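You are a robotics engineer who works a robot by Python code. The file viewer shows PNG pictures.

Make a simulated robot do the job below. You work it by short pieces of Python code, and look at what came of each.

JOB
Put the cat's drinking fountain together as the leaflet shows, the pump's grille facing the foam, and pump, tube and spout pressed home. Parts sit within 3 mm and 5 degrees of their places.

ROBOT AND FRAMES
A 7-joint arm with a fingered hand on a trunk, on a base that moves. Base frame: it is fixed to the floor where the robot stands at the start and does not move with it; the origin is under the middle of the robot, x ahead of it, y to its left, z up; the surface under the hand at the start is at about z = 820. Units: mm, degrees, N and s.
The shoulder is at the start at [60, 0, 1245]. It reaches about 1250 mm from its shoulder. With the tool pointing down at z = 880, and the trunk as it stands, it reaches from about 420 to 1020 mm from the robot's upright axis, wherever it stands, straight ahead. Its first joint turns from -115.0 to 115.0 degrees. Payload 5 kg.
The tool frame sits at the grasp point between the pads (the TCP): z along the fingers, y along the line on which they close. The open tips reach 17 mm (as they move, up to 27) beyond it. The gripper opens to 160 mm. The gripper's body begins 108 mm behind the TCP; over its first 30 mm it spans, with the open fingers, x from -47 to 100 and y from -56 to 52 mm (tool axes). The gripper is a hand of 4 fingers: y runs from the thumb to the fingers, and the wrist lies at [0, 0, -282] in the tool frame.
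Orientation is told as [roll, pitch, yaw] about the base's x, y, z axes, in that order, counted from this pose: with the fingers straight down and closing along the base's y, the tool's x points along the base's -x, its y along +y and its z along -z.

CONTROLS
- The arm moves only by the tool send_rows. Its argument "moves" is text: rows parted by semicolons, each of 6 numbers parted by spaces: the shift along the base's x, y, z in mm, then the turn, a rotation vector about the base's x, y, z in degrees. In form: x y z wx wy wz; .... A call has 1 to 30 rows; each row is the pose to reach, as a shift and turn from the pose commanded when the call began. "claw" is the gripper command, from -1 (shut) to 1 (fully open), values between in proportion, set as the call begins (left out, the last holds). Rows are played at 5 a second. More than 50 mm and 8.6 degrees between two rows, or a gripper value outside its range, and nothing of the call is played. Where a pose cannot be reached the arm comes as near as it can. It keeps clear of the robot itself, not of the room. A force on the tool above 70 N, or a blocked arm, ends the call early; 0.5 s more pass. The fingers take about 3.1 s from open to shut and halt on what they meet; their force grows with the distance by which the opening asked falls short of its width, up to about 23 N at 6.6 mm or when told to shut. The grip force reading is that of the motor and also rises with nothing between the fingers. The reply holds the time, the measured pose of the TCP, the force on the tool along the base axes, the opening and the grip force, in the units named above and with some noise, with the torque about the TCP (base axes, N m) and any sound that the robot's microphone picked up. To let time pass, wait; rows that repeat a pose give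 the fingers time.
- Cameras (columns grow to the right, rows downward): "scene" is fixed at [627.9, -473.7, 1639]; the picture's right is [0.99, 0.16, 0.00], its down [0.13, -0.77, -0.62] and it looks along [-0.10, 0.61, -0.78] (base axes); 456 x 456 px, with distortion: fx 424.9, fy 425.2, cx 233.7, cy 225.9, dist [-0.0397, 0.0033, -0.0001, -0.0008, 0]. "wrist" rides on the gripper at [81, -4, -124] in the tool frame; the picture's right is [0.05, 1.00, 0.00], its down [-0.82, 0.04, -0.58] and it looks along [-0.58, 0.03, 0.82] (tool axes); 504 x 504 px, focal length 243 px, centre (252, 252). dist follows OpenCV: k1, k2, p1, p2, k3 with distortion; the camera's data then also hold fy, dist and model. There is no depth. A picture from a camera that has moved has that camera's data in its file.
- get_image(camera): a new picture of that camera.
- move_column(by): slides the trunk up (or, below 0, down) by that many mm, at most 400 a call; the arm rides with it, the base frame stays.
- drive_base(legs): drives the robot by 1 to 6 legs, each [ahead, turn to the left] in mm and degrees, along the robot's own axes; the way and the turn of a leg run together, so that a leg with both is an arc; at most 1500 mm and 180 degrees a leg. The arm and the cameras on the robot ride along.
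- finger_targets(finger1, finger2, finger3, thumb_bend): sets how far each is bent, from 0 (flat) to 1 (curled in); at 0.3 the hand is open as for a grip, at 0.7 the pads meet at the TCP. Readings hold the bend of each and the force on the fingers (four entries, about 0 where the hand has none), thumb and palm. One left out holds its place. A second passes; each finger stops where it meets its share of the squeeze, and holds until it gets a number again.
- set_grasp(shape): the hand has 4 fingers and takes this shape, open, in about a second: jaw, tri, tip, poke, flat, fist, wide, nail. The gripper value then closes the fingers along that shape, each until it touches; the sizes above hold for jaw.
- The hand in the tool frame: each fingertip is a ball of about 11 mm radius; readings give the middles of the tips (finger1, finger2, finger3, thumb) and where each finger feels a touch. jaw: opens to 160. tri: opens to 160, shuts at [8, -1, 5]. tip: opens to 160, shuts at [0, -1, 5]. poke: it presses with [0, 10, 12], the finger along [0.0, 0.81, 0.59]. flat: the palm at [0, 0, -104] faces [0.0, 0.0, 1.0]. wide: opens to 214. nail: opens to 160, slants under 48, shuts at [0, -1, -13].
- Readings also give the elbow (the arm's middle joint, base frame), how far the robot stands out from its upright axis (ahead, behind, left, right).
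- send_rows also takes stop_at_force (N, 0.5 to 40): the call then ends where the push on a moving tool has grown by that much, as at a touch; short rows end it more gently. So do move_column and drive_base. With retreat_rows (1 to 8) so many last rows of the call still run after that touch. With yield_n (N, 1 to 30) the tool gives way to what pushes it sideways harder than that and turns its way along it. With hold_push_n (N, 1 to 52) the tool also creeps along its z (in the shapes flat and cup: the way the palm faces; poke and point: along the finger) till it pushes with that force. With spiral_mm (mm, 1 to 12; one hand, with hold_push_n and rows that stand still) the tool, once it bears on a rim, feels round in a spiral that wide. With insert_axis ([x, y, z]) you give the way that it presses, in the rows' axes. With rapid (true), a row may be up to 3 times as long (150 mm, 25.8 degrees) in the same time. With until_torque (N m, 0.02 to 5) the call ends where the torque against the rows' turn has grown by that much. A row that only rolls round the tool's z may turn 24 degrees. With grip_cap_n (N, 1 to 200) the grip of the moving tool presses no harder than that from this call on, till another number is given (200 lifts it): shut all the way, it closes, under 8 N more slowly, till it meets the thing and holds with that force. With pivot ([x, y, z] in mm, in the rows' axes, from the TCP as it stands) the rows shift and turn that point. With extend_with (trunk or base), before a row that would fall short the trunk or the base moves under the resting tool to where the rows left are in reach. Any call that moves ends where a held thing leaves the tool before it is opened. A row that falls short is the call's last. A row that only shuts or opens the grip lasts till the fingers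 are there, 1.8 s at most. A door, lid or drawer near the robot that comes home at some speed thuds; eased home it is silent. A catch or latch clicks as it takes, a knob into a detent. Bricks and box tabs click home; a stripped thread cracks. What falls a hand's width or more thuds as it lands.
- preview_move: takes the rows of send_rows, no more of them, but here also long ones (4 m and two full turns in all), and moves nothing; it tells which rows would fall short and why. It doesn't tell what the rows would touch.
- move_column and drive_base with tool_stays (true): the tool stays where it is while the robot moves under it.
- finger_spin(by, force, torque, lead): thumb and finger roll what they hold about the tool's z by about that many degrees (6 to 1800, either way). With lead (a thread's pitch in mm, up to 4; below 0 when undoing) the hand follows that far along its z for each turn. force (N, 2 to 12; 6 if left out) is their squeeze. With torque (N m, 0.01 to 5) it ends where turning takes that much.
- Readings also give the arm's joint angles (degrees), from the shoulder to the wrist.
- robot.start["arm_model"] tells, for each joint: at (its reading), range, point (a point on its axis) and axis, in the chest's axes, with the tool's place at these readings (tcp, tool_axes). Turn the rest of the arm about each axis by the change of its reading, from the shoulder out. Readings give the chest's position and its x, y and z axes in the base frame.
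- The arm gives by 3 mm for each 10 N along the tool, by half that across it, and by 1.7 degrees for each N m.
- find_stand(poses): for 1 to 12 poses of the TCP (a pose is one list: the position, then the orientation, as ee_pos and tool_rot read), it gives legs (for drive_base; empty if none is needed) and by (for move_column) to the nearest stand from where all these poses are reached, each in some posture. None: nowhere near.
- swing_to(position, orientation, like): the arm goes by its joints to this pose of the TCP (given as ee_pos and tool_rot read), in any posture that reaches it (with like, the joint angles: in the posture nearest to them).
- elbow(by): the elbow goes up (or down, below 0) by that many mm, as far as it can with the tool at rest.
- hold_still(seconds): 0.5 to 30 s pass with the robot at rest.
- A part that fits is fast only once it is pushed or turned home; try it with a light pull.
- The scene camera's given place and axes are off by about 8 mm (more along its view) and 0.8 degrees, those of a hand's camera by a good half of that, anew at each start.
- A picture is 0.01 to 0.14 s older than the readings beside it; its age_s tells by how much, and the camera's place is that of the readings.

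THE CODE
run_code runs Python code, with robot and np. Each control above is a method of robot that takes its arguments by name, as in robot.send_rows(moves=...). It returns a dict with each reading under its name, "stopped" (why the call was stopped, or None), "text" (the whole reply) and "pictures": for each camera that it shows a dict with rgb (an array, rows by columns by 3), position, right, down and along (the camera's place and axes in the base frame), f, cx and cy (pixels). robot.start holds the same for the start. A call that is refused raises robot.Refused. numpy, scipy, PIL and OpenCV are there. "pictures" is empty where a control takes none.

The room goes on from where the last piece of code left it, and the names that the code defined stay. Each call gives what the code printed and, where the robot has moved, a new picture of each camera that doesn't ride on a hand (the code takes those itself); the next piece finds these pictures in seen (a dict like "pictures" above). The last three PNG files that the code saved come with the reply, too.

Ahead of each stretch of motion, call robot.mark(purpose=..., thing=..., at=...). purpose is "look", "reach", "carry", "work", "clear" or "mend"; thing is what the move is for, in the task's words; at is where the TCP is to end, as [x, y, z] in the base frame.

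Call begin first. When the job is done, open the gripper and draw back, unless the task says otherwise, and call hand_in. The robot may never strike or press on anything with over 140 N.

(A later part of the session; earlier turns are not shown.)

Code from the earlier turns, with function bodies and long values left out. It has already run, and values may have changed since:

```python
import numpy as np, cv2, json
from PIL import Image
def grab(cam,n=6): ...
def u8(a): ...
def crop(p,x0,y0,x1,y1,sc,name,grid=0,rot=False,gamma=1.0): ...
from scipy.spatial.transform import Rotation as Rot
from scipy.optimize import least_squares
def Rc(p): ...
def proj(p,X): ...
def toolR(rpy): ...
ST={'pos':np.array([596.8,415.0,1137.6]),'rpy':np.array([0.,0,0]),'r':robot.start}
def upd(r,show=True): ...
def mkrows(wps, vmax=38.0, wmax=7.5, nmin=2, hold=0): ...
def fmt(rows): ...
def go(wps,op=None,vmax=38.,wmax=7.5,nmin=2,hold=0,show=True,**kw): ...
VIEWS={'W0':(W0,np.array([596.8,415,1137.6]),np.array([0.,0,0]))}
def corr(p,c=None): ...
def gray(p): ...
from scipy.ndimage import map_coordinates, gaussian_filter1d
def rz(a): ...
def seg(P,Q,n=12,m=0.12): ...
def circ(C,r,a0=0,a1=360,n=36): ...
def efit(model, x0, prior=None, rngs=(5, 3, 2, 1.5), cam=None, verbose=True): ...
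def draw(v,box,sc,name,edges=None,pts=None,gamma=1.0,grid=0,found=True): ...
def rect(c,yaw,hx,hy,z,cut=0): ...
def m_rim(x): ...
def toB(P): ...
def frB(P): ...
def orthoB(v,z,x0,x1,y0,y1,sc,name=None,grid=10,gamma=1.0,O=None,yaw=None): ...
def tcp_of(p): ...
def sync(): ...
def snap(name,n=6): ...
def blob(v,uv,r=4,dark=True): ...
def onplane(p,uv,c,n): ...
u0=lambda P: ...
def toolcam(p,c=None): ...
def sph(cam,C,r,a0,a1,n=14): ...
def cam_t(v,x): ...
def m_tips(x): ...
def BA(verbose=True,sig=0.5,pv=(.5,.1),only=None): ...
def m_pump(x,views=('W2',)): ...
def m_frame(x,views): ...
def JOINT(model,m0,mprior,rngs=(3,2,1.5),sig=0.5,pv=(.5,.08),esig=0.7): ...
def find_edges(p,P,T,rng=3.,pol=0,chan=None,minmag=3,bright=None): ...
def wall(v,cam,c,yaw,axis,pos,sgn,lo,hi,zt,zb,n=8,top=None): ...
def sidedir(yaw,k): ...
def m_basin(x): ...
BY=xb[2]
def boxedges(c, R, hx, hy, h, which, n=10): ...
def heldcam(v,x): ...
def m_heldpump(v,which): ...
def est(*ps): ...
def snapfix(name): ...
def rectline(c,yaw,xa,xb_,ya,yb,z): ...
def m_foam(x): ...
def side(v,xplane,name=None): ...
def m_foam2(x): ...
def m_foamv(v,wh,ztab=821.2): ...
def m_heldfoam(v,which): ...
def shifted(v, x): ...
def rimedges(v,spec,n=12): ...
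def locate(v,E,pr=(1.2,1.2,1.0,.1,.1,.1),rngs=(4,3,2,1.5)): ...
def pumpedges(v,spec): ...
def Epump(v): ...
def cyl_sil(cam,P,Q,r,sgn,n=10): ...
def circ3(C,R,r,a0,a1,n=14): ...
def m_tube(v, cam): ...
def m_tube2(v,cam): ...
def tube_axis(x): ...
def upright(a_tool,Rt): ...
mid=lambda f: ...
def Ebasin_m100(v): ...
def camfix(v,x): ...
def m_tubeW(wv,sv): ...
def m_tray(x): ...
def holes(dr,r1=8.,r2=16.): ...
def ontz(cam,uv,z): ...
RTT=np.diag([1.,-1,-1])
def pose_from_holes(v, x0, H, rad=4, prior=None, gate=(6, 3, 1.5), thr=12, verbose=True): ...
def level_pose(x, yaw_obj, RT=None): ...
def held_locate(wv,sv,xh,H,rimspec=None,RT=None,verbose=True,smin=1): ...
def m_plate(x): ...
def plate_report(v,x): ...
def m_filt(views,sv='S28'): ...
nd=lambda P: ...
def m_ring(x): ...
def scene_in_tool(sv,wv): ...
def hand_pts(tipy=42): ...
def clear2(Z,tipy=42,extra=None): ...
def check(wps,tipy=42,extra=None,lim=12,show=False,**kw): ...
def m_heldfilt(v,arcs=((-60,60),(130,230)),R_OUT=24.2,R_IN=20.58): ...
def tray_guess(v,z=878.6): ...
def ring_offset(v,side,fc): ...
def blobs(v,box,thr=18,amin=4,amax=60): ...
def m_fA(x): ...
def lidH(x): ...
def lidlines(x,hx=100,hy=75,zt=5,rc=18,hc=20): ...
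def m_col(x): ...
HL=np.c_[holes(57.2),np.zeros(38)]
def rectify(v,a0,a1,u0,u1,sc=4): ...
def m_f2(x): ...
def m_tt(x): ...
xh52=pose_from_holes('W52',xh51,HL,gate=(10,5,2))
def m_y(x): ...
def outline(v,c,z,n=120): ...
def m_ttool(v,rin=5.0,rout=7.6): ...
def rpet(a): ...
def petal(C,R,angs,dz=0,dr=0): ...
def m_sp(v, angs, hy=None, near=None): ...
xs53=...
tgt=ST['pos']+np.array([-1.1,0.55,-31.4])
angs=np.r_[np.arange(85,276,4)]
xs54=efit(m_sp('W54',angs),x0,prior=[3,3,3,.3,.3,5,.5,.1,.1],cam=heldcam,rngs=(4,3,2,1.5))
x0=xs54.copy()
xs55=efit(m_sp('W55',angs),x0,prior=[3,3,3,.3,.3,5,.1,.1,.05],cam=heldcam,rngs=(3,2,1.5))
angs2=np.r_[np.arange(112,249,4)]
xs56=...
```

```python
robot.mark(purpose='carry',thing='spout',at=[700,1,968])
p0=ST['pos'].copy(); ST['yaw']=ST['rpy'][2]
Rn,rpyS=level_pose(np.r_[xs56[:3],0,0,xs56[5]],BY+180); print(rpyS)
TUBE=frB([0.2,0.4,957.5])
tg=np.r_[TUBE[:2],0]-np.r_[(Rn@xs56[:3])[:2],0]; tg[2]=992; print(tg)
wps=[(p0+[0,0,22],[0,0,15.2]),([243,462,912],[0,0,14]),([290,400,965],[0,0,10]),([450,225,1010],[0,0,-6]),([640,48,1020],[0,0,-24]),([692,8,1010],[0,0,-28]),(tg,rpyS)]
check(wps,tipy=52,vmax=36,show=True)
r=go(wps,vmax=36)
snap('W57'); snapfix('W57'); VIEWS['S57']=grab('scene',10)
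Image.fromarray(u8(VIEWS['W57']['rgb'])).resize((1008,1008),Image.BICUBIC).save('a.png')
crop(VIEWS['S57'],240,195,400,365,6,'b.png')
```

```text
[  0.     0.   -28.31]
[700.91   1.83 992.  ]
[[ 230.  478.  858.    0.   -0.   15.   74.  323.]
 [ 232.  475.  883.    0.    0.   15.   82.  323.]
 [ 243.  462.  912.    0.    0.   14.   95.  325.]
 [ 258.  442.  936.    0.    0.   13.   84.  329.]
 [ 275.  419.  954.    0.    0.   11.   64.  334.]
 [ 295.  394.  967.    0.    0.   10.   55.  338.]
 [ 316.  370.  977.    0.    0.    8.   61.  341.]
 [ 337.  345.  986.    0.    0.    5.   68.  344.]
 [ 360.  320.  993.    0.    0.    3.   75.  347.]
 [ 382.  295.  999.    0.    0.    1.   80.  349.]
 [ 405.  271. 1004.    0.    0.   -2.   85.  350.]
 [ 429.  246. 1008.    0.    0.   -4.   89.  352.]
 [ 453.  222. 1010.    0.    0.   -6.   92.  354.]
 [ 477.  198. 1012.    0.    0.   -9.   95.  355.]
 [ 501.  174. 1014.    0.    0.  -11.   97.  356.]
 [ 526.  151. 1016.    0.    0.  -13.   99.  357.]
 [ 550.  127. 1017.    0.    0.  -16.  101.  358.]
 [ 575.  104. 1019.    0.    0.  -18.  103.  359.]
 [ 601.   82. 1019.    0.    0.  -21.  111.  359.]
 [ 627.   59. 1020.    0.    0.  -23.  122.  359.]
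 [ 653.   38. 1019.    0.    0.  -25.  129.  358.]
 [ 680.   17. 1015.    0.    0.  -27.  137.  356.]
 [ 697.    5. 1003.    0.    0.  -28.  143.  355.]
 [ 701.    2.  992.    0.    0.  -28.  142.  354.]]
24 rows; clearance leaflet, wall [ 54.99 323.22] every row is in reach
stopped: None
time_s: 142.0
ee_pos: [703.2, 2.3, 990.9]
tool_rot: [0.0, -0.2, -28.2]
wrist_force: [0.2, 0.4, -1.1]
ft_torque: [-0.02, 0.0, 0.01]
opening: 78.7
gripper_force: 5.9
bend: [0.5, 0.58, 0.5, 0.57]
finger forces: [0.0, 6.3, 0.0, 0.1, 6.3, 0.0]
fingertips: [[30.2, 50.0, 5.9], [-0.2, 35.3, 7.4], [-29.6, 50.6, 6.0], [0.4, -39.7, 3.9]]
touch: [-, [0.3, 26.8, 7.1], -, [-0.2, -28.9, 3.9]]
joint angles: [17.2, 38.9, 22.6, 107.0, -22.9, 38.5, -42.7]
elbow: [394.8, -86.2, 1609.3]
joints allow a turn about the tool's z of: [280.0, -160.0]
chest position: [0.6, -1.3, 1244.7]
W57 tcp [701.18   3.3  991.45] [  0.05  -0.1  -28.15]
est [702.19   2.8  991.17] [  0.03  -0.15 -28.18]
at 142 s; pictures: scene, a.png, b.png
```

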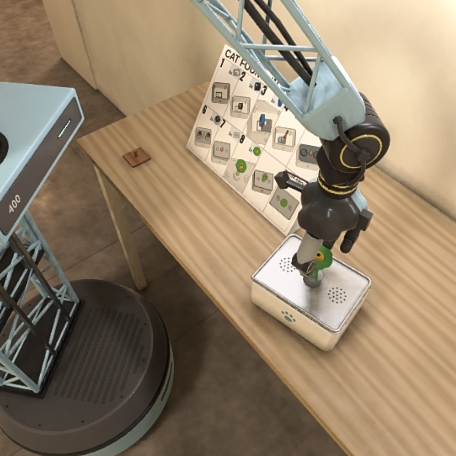

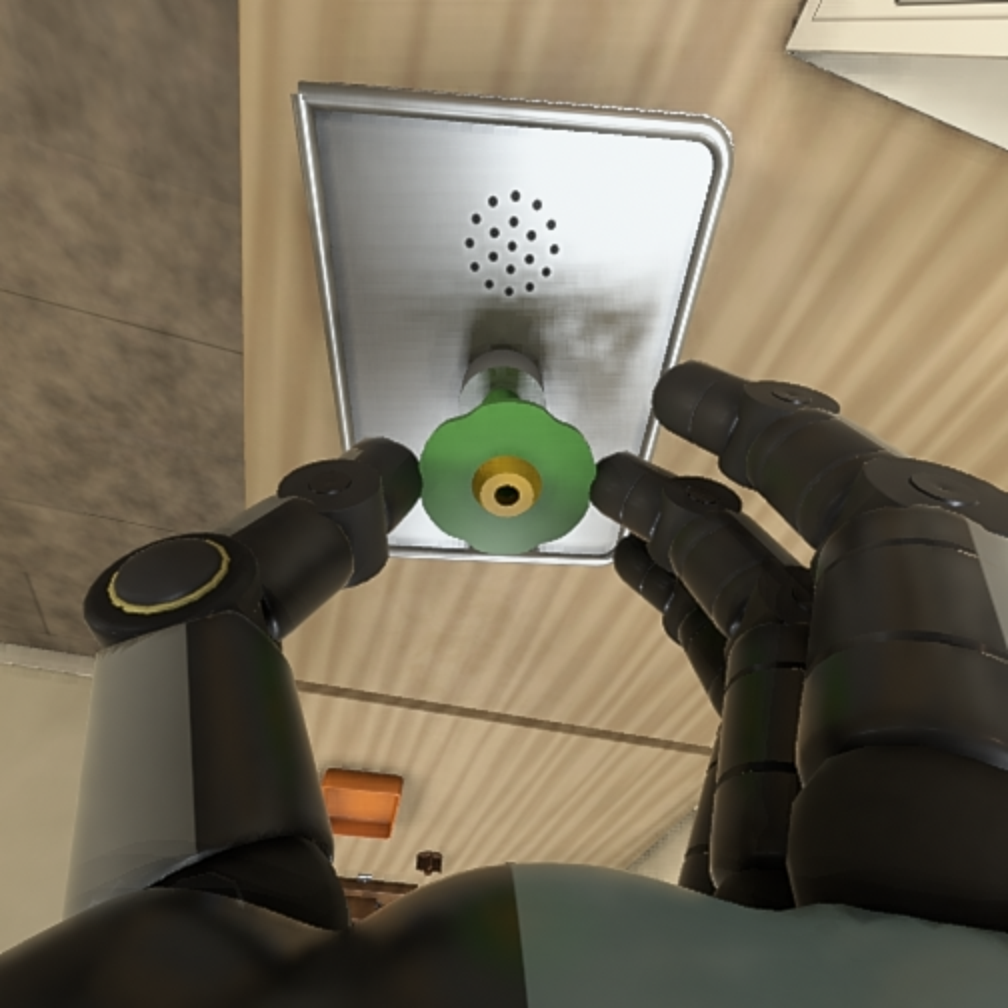

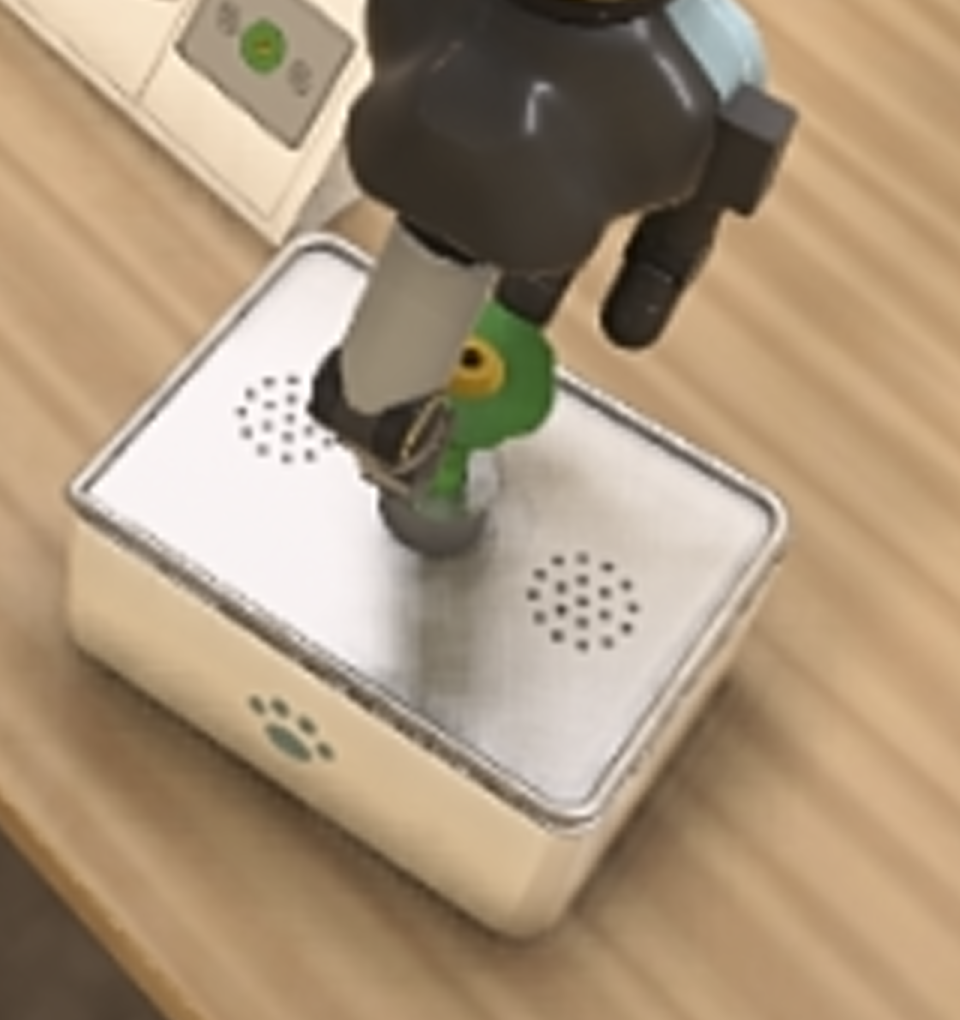

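```python
near2=np.r_[np.arange(-64,-40,4),np.arange(44,65,4)]
xs57=efit(m_sp('W57',angs2,near=near2),xs56,prior=[3,3,3,3,3,5,.05,.1,.05],cam=heldcam,rngs=(3,2,1.5))
draw('W57',(190,160,320,290),8,'a.png',gamma=.7)
# lid pose in the tool frame from the base-frame pose found in W52
Rt52=Rot.from_rotvec(VIEWS['W52']['fix'][3:],degrees=True).as_matrix()@toolR(VIEWS['W52']['rpy'])
LIDc=VIEWS['W52']['tcp']+VIEWS['W52']['fix'][:3]+Rt52@xh52[:3]; LIDy=150.98
def lid_prior(v):
    Rt=toolR(VIEWS[v]['rpy']); return np.r_[Rt.T@(LIDc-VIEWS[v]['tcp']),Rot.from_matrix(RTT.T@Rt.T@rz(LIDy)).as_rotvec(degrees=True)]
x0=lid_prior('W57'); print('prior',x0)
xl57=pose_from_holes('W57',x0,HL,prior=[3,3,3,.1,.1,.3],gate=(4,2,1.5))
# tube against the lid, from W52 and S53
def fitlid_scene(v):
    g=gray(VIEWS[v]); cs=corr(VIEWS[v]); resp=cv2.GaussianBlur(g,(0,0),2.2)-cv2.GaussianBlur(g,(0,0),0.7)
    PW=lambda x: LIDc+np.r_[x[:2],0]+HL@rz(LIDy+x[2]).T
    obs=[];ok=[]
    for u in proj(cs,PW(np.zeros(3))):
        gx,gy=np.meshgrid(np.arange(-1,1.01,.05),np.arange(-1,1.01,.05)); R_=map_coordinates(resp,[u[1]+gy,u[0]+gx],order=3); k=np.unravel_index(R_.argmax(),R_.shape)
        obs.append(u+[gx[k],gy[k]]); ok.append(R_.max()>6 and abs(gx[k])<.9 and abs(gy[k])<.9)
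    obs=np.array(obs); ok=np.array(ok)
    s=least_squares(lambda x:((proj(cs,PW(x))-obs)[ok]/.2).ravel(),np.zeros(3),loss='soft_l1'); return s.x,ok.sum()
print([fitlid_scene(k_) for k_ in ('S52','S53','S57')])
Ro52=RTT@Rot.from_rotvec(xh52[3:],degrees=True).as_matrix()
dS=fitlid_scene('S53')[0]
def m_tl(x):
    c=xh52[:3]+Ro52@np.array(x[:3]); P,T=circ3(c,Ro52,x[3],0,345,24); P2,T2=circ3(c,Ro52,x[4],100,260,12)
    E=[('W52',(P,T),{'bright':(P-c)/5})]
    P3,T3=circ3(c,Ro52,x[4],-60,60,12); E.append(('W52',(P3,T3),{'bright':-(P3-c)/7}))
    cb=LIDc+np.r_[dS[:2],0]+rz(LIDy)@np.array(x[:3]); P,T=circ(cb,x[5],0,360,16); E.append(('S53',(P,T),{'bright':(P-cb)/5}))
    P,T=circ(cb,x[6],20,160,10); E.append(('S53',(P,T),{'bright':(P-cb)/7}))
    return E
cam_=lambda v,x: toolcam(VIEWS[v]) if v[0]=='W' else corr(VIEWS[v])
xtl=efit(m_tl,[-.3,.7,48.8,5.6,7.4,4.7,7.5],prior=[2,2,3,1,1,1,1],cam=cam_,rngs=(1.5,1.2,1))
draw('W52',(225,250,280,300),14,'b.png'); draw('S53',(303,255,328,290),24,'c.png')
```

```text
fit [-0.74 -0.36  5.14  0.05  0.3  -0.52  5.38  0.03 -0.03] 
 sd [0.29 0.06 0.46 0.39 0.4  1.12 0.06 0.1  0.05] medres px 0.14 n 104
prior [-0.46 -2.09 82.58  0.05 -0.1  -0.87]
holes 19 pose [-0.67 -1.3  83.39  0.05 -0.11 -0.79] sd [0.05 0.1  0.4  0.1  0.1  0.1 ] res px 0.03
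[(array([-0.05,  0.09, -0.05]), np.int64(37)), (array([-0.03,  0.07, -0.06]), np.int64(38)), (array([-0.1 ,  0.06, -0.02]), np.int64(32))]
fit [ 0.54  0.88 49.86  5.59  7.11  5.17  5.51] 
 sd [0.24 0.07 0.28 0.07 0.11 0.27 0.4 ] medres px 0.07 n 67
at 142 s; pictures: a.png, b.png, c.png
```

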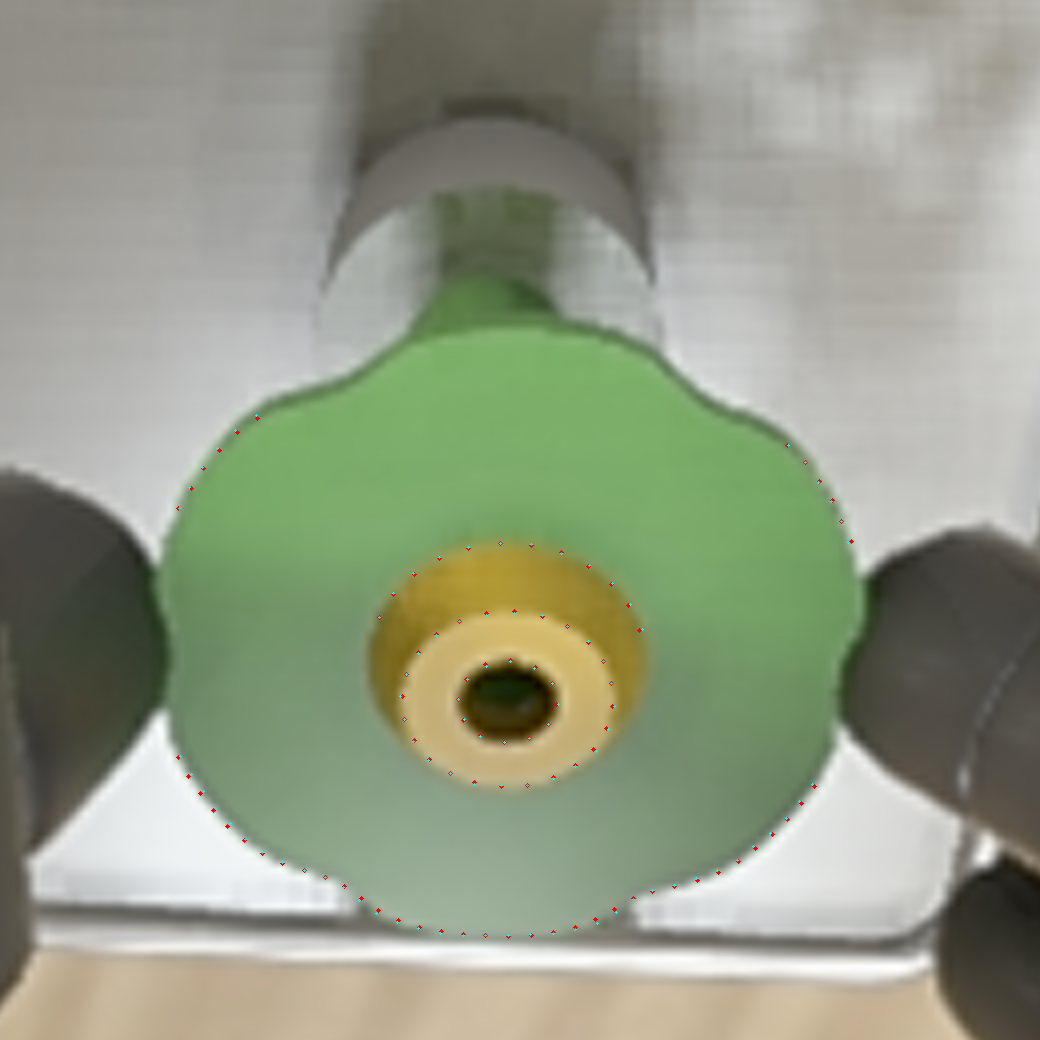

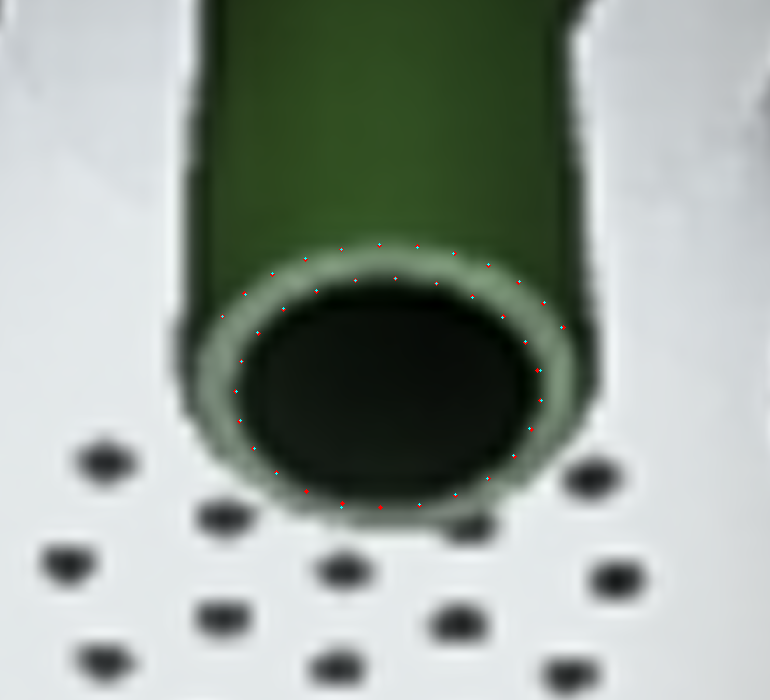

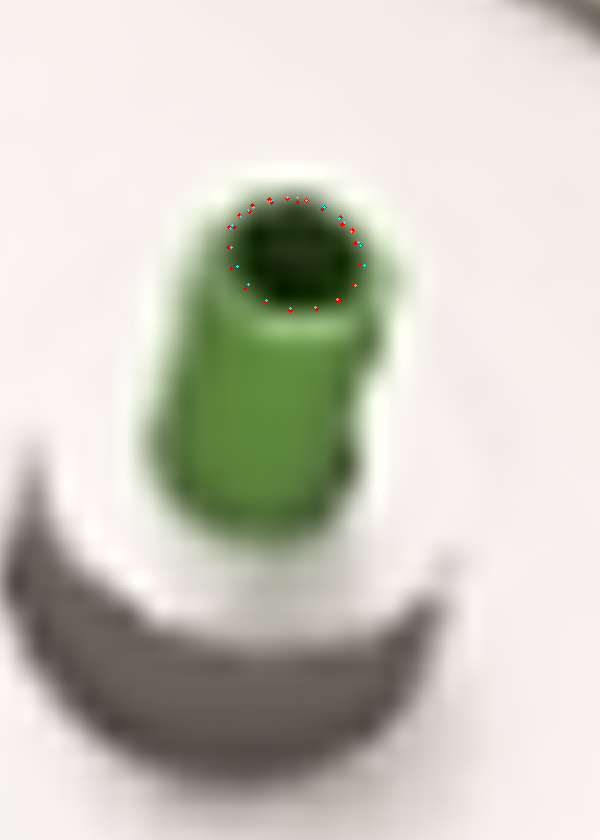

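```python
TT=np.array([0.15,0.85,49.3])
def sp_offset(v,xs,xl):
    Rl=RTT@Rot.from_rotvec(xl[3:6],degrees=True).as_matrix(); Rs=RTT@Rot.from_rotvec(xs[3:6],degrees=True).as_matrix()
    tt=xl[:3]+Rl@TT; mouth=xs[:3]+Rs@[0,0,-21.3]
    print('tube top',tt,'mouth',mouth,'offset (tool)',tt-mouth,'rel tilt/yaw',Rot.from_matrix(Rl.T@Rs).as_rotvec(degrees=True),'disc top above lid plate',(Rl.T@(xs[:3]-xl[:3])))
    return toolR(VIEWS[v]['rpy'])@(tt-mouth)
o=sp_offset('W57',xs57,xl57); print(o)
mv=np.r_[o[:2]*0.8,-5.5]
r=upd(robot.send_rows(moves=fmt([np.r_[mv*[.7,.7,.5],0,0,0],np.r_[mv,0,0,0]]),stop_at_force=2.5))
snap('W58'); snapfix('W58')
xs58=efit(m_sp('W58',angs2,near=near2),xs57,prior=[3,3,3,3,3,5,.05,.1,.05],cam=heldcam,rngs=(3,2,1.5))
xl58=pose_from_holes('W58',lid_prior('W58'),HL,prior=[3,3,3,.1,.1,.3],gate=(4,2,1.5))
o=sp_offset('W58',xs58,xl58); print(o)
```

```text
tube top [-0.6  -2.11 34.09] mouth [-0.85 -0.38 26.44] offset (tool) [ 0.25 -1.73  7.65] rel tilt/yaw [0.   0.4  0.27] disc top above lid plate [ 0.09 -0.88 78.25]
[-1.02 -1.41 -7.65]
stopped: None
time_s: 142.7
ee_pos: [701.2, 1.2, 986.8]
tool_rot: [0.1, -0.3, -28.2]
wrist_force: [0.7, -0.5, -0.2]
ft_torque: [-0.03, 0.02, 0.02]
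opening: 78.7
gripper_force: 6.2
bend: [0.5, 0.58, 0.5, 0.57]
finger forces: [0.0, 6.3, 0.0, 0.0, 6.4, 0.0]
fingertips: [[30.2, 50.0, 5.9], [-0.2, 35.3, 7.4], [-29.6, 50.6, 6.0], [0.4, -39.7, 3.9]]
touch: [-, [0.6, 26.8, 6.6], -, [0.5, -28.8, 3.8]]
joint angles: [17.1, 39.2, 22.3, 107.3, -23.2, 37.8, -42.6]
elbow: [397.9, -87.7, 1607.5]
joints allow a turn about the tool's z of: [280.0, -160.0]
chest position: [0.6, -1.4, 1244.7]
W58 tcp [700.24   1.35 987.13] [  0.07  -0.3  -28.21]
est [700.72   1.28 986.97] [  0.08  -0.3  -28.2 ]
fit [-0.85 -0.34  5.32  0.11  0.57 -0.65  5.41  0.05 -0.04] 
 sd [0.29 0.06 0.45 0.38 0.43 1.03 0.06 0.1  0.05] medres px 0.15 n 104
holes 19 pose [-0.59  0.33 78.19  0.07 -0.31 -0.83] sd [0.05 0.1  0.38 0.1  0.1  0.1 ] res px 0.03
tube top [-0.69 -0.46 28.88] mouth [-1.06 -0.38 26.62] offset (tool) [ 0.37 -0.08  2.27] rel tilt/yaw [0.03 0.87 0.18] disc top above lid plate [ 0.12  0.76 72.87]
[-0.35  0.1  -2.27]
at 143 s; pictures: scene
```

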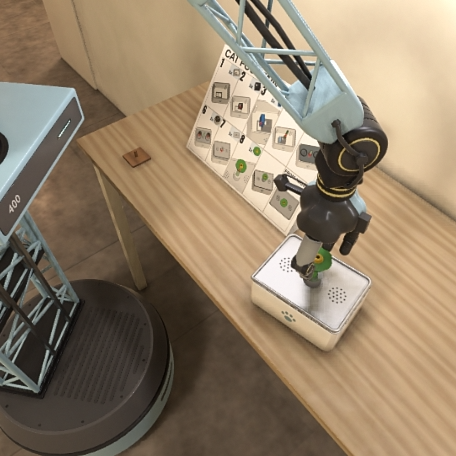

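```python
robot.mark(purpose='work',thing='spout',at=[700.5,1.3,968])
rows=[[0,0,-z_,0,0,0] for z_ in np.arange(2,23,2.)]
r=upd(robot.send_rows(moves=fmt(rows),stop_at_force=5))
snap('W59'); snapfix('W59'); VIEWS['S59']=grab('scene',10)
xs59=efit(m_sp('W59',angs2,near=near2),np.r_[xs57[:6],5.36,0,0],prior=[3,3,3,3,3,5,.05,.1,.05],cam=heldcam,rngs=(5,3,2,1.5))
draw('W59',(190,160,320,290),8,'a.png',gamma=.7)
xl59=pose_from_holes('W59',lid_prior('W59'),HL,prior=[3,3,3,.1,.1,.3],gate=(4,2,1.5))
o=sp_offset('W59',xs59,xl59); print(o)
crop(VIEWS['S59'],270,235,360,315,10,'b.png')
```

```text
stopped: stopped in row 11: the force on the tool changed by as much as was asked; the commanded pose now lies on the row's line, as far along as the tool got
time_s: 145.4
ee_pos: [701.1, 0.8, 970.0]
tool_rot: [0.0, -0.3, -28.2]
wrist_force: [-0.9, -0.9, 1.3]
ft_torque: [-0.03, 0.05, 0.02]
opening: 79.5
gripper_force: 3.0
bend: [0.5, 0.57, 0.5, 0.57]
finger forces: [0.1, 2.1, 0.0, 0.0, 2.8, 0.0]
fingertips: [[30.2, 50.0, 5.9], [0.0, 35.7, 6.3], [-29.6, 50.6, 6.0], [0.0, -39.9, 3.3]]
touch: [-, [-0.3, 28.2, 6.1], -, [0.3, -29.0, 3.9]]
joint angles: [16.4, 40.6, 21.5, 107.3, -23.9, 36.3, -42.0]
elbow: [402.6, -84.6, 1596.6]
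joints allow a turn about the tool's z of: [280.0, -160.0]
chest position: [0.3, -1.4, 1244.7]
heard: snap
stopped in row 11: the force on the tool changed by as much as was asked; the commanded pose now lies on the row's line, as far along as the tool got
W59 tcp [700.99   0.7  970.38] [  0.1   -0.33 -28.12]
est [701.04   0.75 970.19] [  0.05  -0.32 -28.16]
fit [-0.62 -0.43  4.46 -0.04 -0.35 -0.66  5.38  0.02 -0.01] 
 sd [0.28 0.06 0.43 0.34 0.37 0.97 0.06 0.1  0.05] medres px 0.09 n 104
holes 19 pose [-0.47  0.35 61.67  0.11 -0.34 -0.86] sd [0.05 0.1  0.34 0.1  0.1  0.09] res px 0.05
tube top [-0.6  -0.41 12.37] mouth [-0.49 -0.42 25.76] offset (tool) [ -0.12   0.01 -13.39] rel tilt/yaw [-0.15 -0.01  0.2 ] disc top above lid plate [ 0.18  0.89 57.21]
[ 0.03 -0.03 13.39]
at 145 s; pictures: scene, a.png, b.png
```

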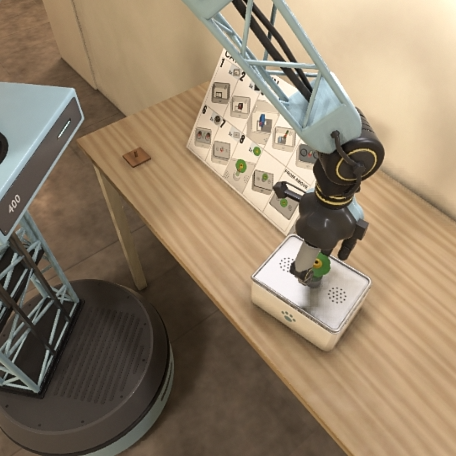

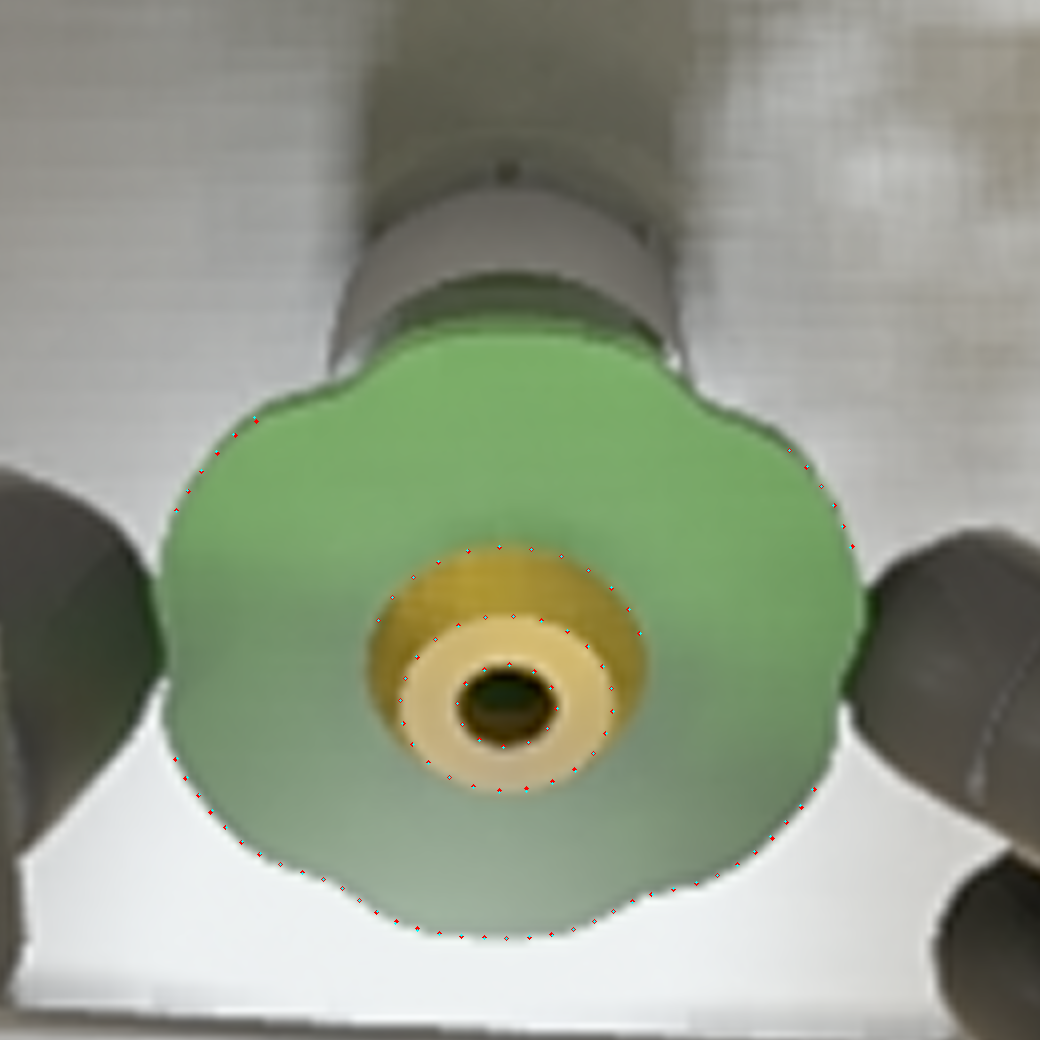

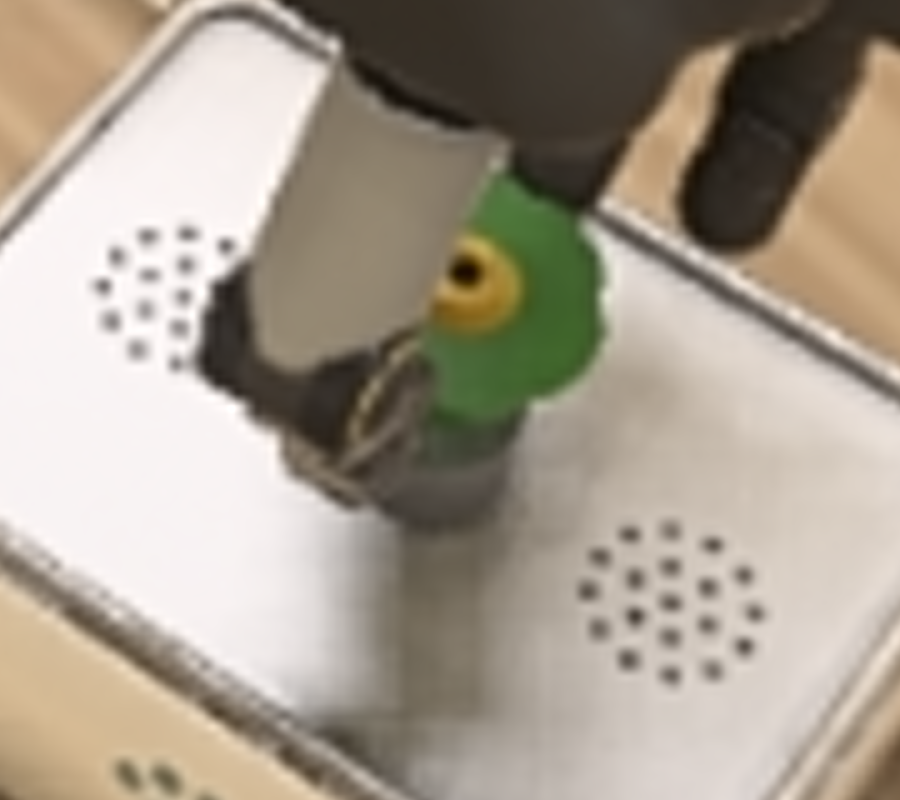

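```python
r=upd(robot.send_rows(moves=fmt([[0,0,1.4,0,0,0]]+[[0,0,2.8,0,0,0]]*4)))
snap('W60'); snapfix('W60')
xs60=efit(m_sp('W60',angs2,near=near2),np.r_[xs57[:6],5.36,0,0],prior=[3,3,3,3,3,5,.05,.1,.05],cam=heldcam,rngs=(5,3,2,1.5))
xl60=pose_from_holes('W60',lid_prior('W60'),HL,prior=[3,3,3,.1,.1,.3],gate=(4,2,1.5))
o=sp_offset('W60',xs60,xl60)
```

```text
stopped: None
time_s: 146.6
ee_pos: [701.2, 1.7, 970.8]
tool_rot: [0.1, -0.3, -28.2]
wrist_force: [-0.3, -0.6, -2.6]
mean force: [-0.38, 0.14, -3.39]
ft_torque: [-0.02, 0.0, 0.01]
opening: 79.5
gripper_force: 3.7
bend: [0.5, 0.57, 0.5, 0.57]
finger forces: [0.0, 3.3, 0.1, 0.1, 3.4, 0.1]
fingertips: [[30.2, 50.0, 5.9], [0.4, 35.4, 7.0], [-29.6, 50.6, 6.0], [0.0, -39.9, 3.3]]
touch: [-, [0.0, 27.3, 6.8], -, [-0.1, -28.6, 5.3]]
joint angles: [16.5, 40.5, 21.6, 107.3, -23.8, 36.4, -42.1]
elbow: [407.8, -82.2, 1599.3]
joints allow a turn about the tool's z of: [280.0, -160.0]
chest position: [0.6, -1.3, 1244.7]
W60 tcp [699.96   1.14 971.95] [  0.12  -0.31 -28.13]
est [700.58   1.42 971.38] [  0.11  -0.31 -28.16]
fit [-0.59 -0.66  5.35  0.1  -0.26 -0.51  5.38  0.02 -0.02] 
 sd [0.28 0.06 0.44 0.34 0.38 0.97 0.05 0.1  0.05] medres px 0.1 n 104
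holes 19 pose [-0.48  0.05 62.61  0.12 -0.32 -0.85] sd [0.05 0.1  0.33 0.1  0.1  0.09] res px 0.03
tube top [-0.59 -0.7  13.31] mouth [-0.49 -0.7  26.65] offset (tool) [ -0.1    0.   -13.34] rel tilt/yaw [-0.01  0.06  0.34] disc top above lid plate [ 0.2   0.83 57.26]
at 147 s; pictures: scene
```

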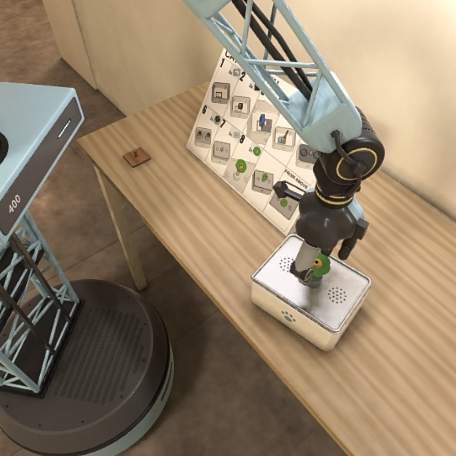

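```python
ST['yaw']=ST['rpy'][2]; p0=ST['pos'].copy()
wps=[(p0+[0,0,35],ST['rpy']),([690,1,1060],[0,0,-28.2]),([650,0,1115],[0,0,-28.2])]
check(wps,tipy=93,vmax=30)
robot.mark(purpose='clear',thing='spout',at=[650,0,1115])
rows,Z=mkrows(wps,vmax=30)
rows=np.vstack([np.zeros((2,6)),rows])
r=upd(robot.send_rows(moves=fmt(rows),claw=1.0))
snap('W61'); VIEWS['S61']=grab('scene',12)
Image.fromarray(u8(VIEWS['W61']['rgb'])).resize((1008,1008),Image.BICUBIC).save('a.png')
crop(VIEWS['S61'],240,215,400,365,6,'b.png')
```

```text
8 rows; clearance leaflet, wall [108.6  314.86] every row is in reach
stopped: None
time_s: 151.2
ee_pos: [649.0, -0.3, 1115.7]
tool_rot: [-0.1, -0.2, -28.2]
wrist_force: [-0.7, 0.0, 0.1]
ft_torque: [-0.06, 0.0, -0.01]
opening: 159.1
gripper_force: 0.2
bend: [0.3, 0.3, 0.3, 0.3]
finger forces: [0.0, 0.0, 0.1, 0.1, 0.1, 0.0]
fingertips: [[29.7, 91.0, 5.9], [-0.1, 90.2, 5.8], [-30.1, 90.3, 5.6], [0.0, -91.1, 4.6]]
joint angles: [22.5, 24.7, 27.7, 112.0, -15.6, 46.8, -48.0]
elbow: [293.3, -74.0, 1681.9]
joints allow a turn about the tool's z of: [290.0, -160.0]
chest position: [0.4, -1.2, 1244.7]
W61 tcp [ 649.76   -0.32 1117.33] [ -0.08  -0.16 -28.15]
at 151 s; pictures: scene, a.png, b.png
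```

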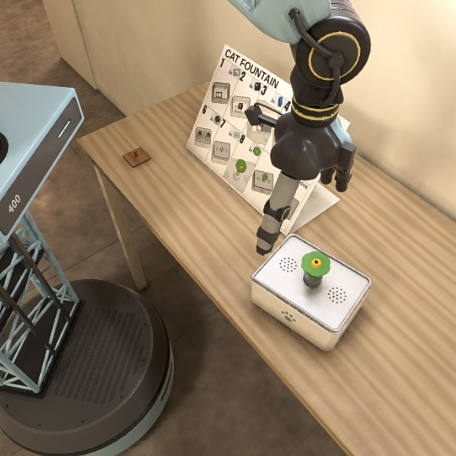

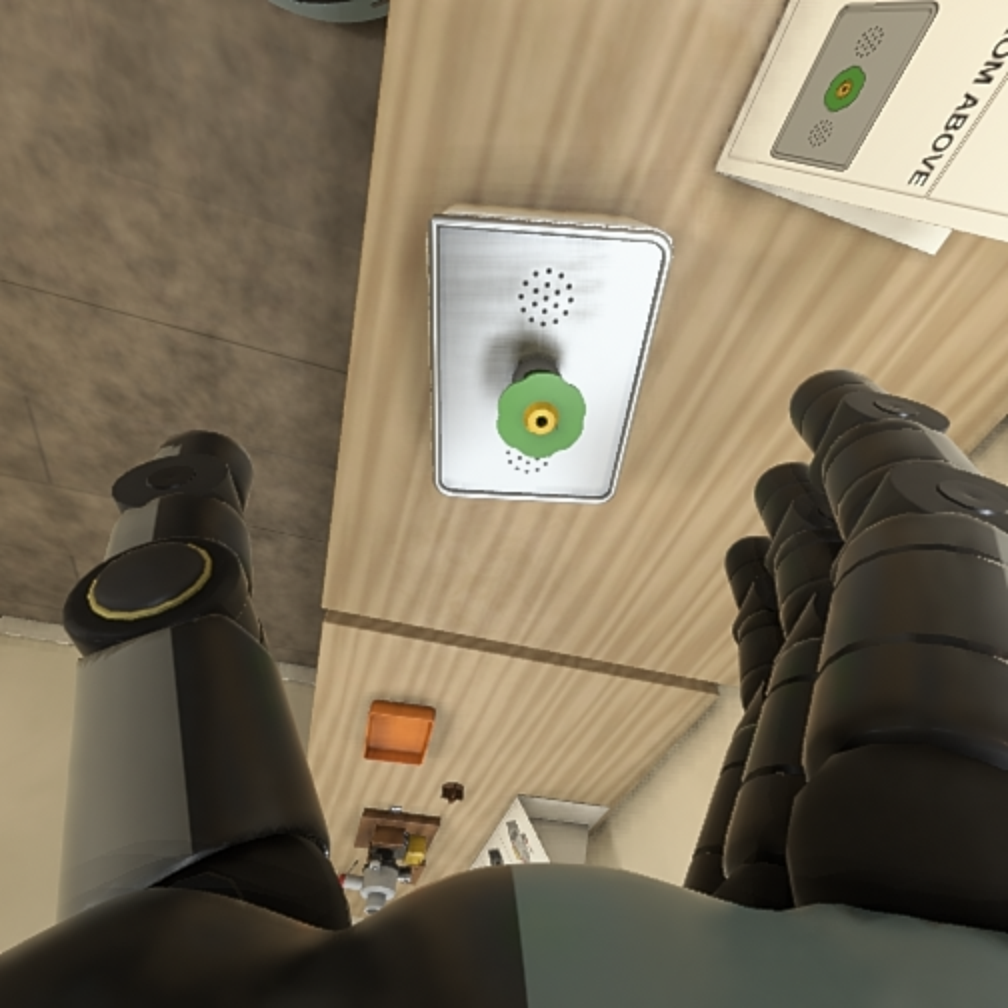

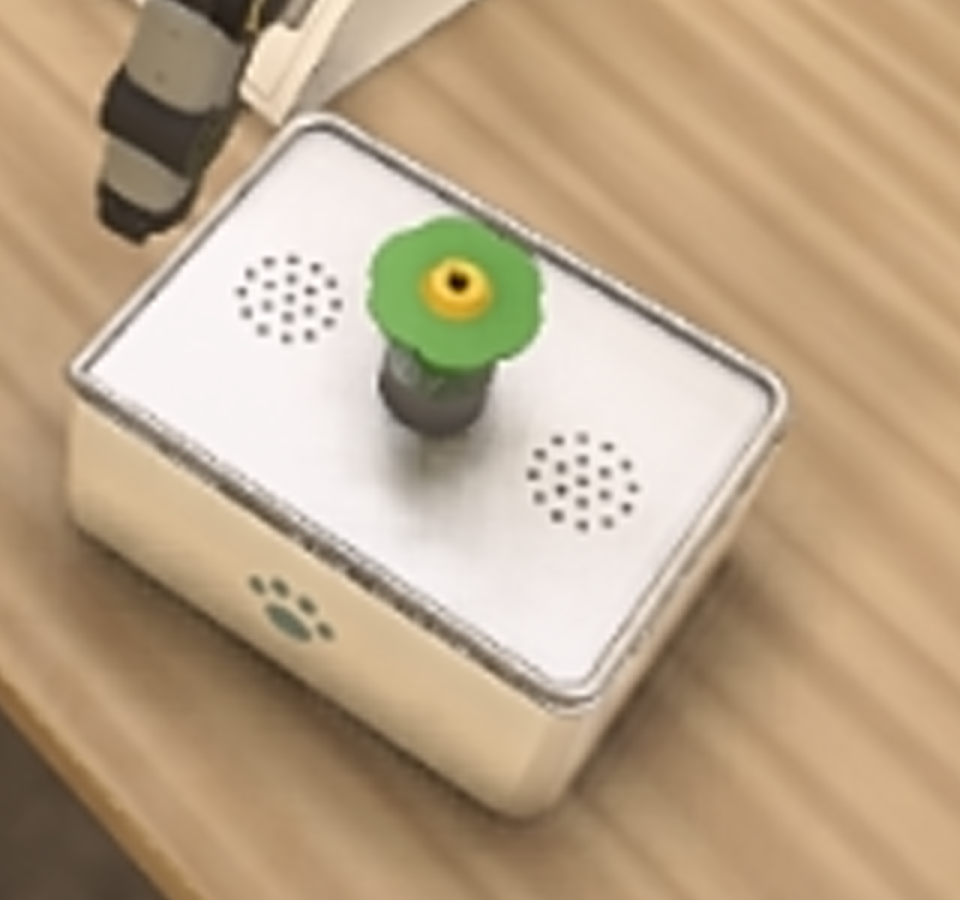

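```python
print('lid shift since placing',fitlid_scene('S61'),'lid in basin',toB(LIDc))
def m_top(x):
    c=frB(x[:3]); E=[]
    for v,o_ in (('S61',np.zeros(3)),('W61',np.array(x[3:6]))):
        P,T=circ(c+o_,3.77,0,360,12); E.append((v,(P,T),{'bright':(P-c-o_)/3.8}))
        E.append((v,petal(c+o_-[0,0,5.36],rz(BY+x[6]),np.arange(0,360,6.)),{'chan':[-1,1,0]}))
    return E
xfin=efit(m_top,[0,0,971.4,0,0,0,0],prior=[3,3,3,.9,.9,.9,10],rngs=(2,1.5,1.2))
a_=u8(VIEWS['S0']['rgb']); b_=u8(VIEWS['S61']['rgb'])
Image.fromarray(np.hstack([a_,b_])).resize((1596,798),Image.BICUBIC).save('a.png')
```

```text
lid shift since placing (array([-0.03,  0.07, -0.06]), np.int64(38)) lid in basin [  0.17   0.86 908.86]
fit [  0.09  -0.21 971.21   0.78  -0.1   -0.12   0.36] 
 sd [0.26 0.56 0.82 0.38 0.63 0.78 1.01] medres px 0.2 n 151
at 151 s; pictures: a.png
```

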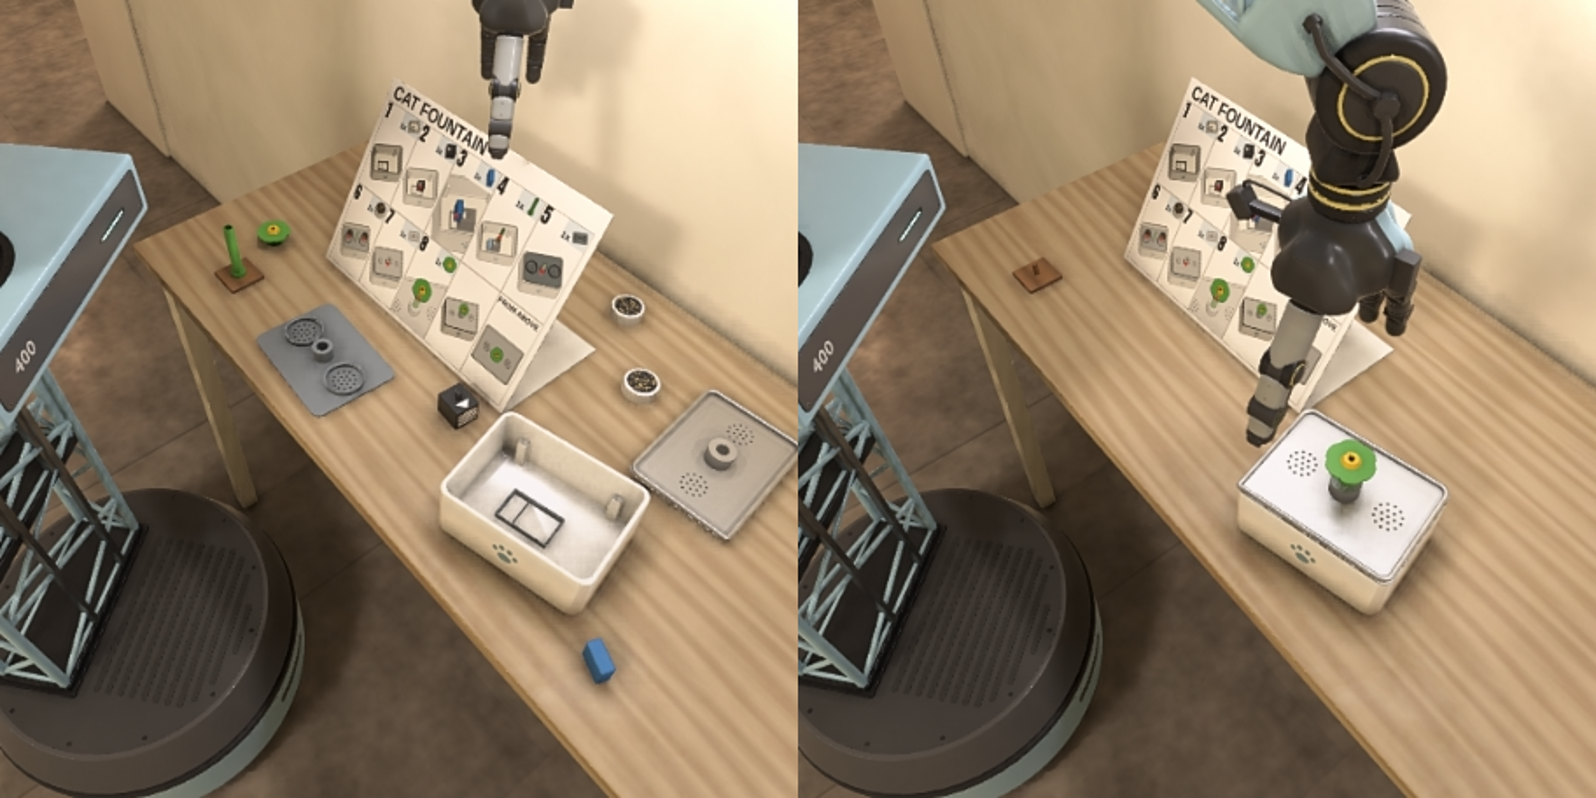

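Request:
hand_in()

```text
Handed in.
```

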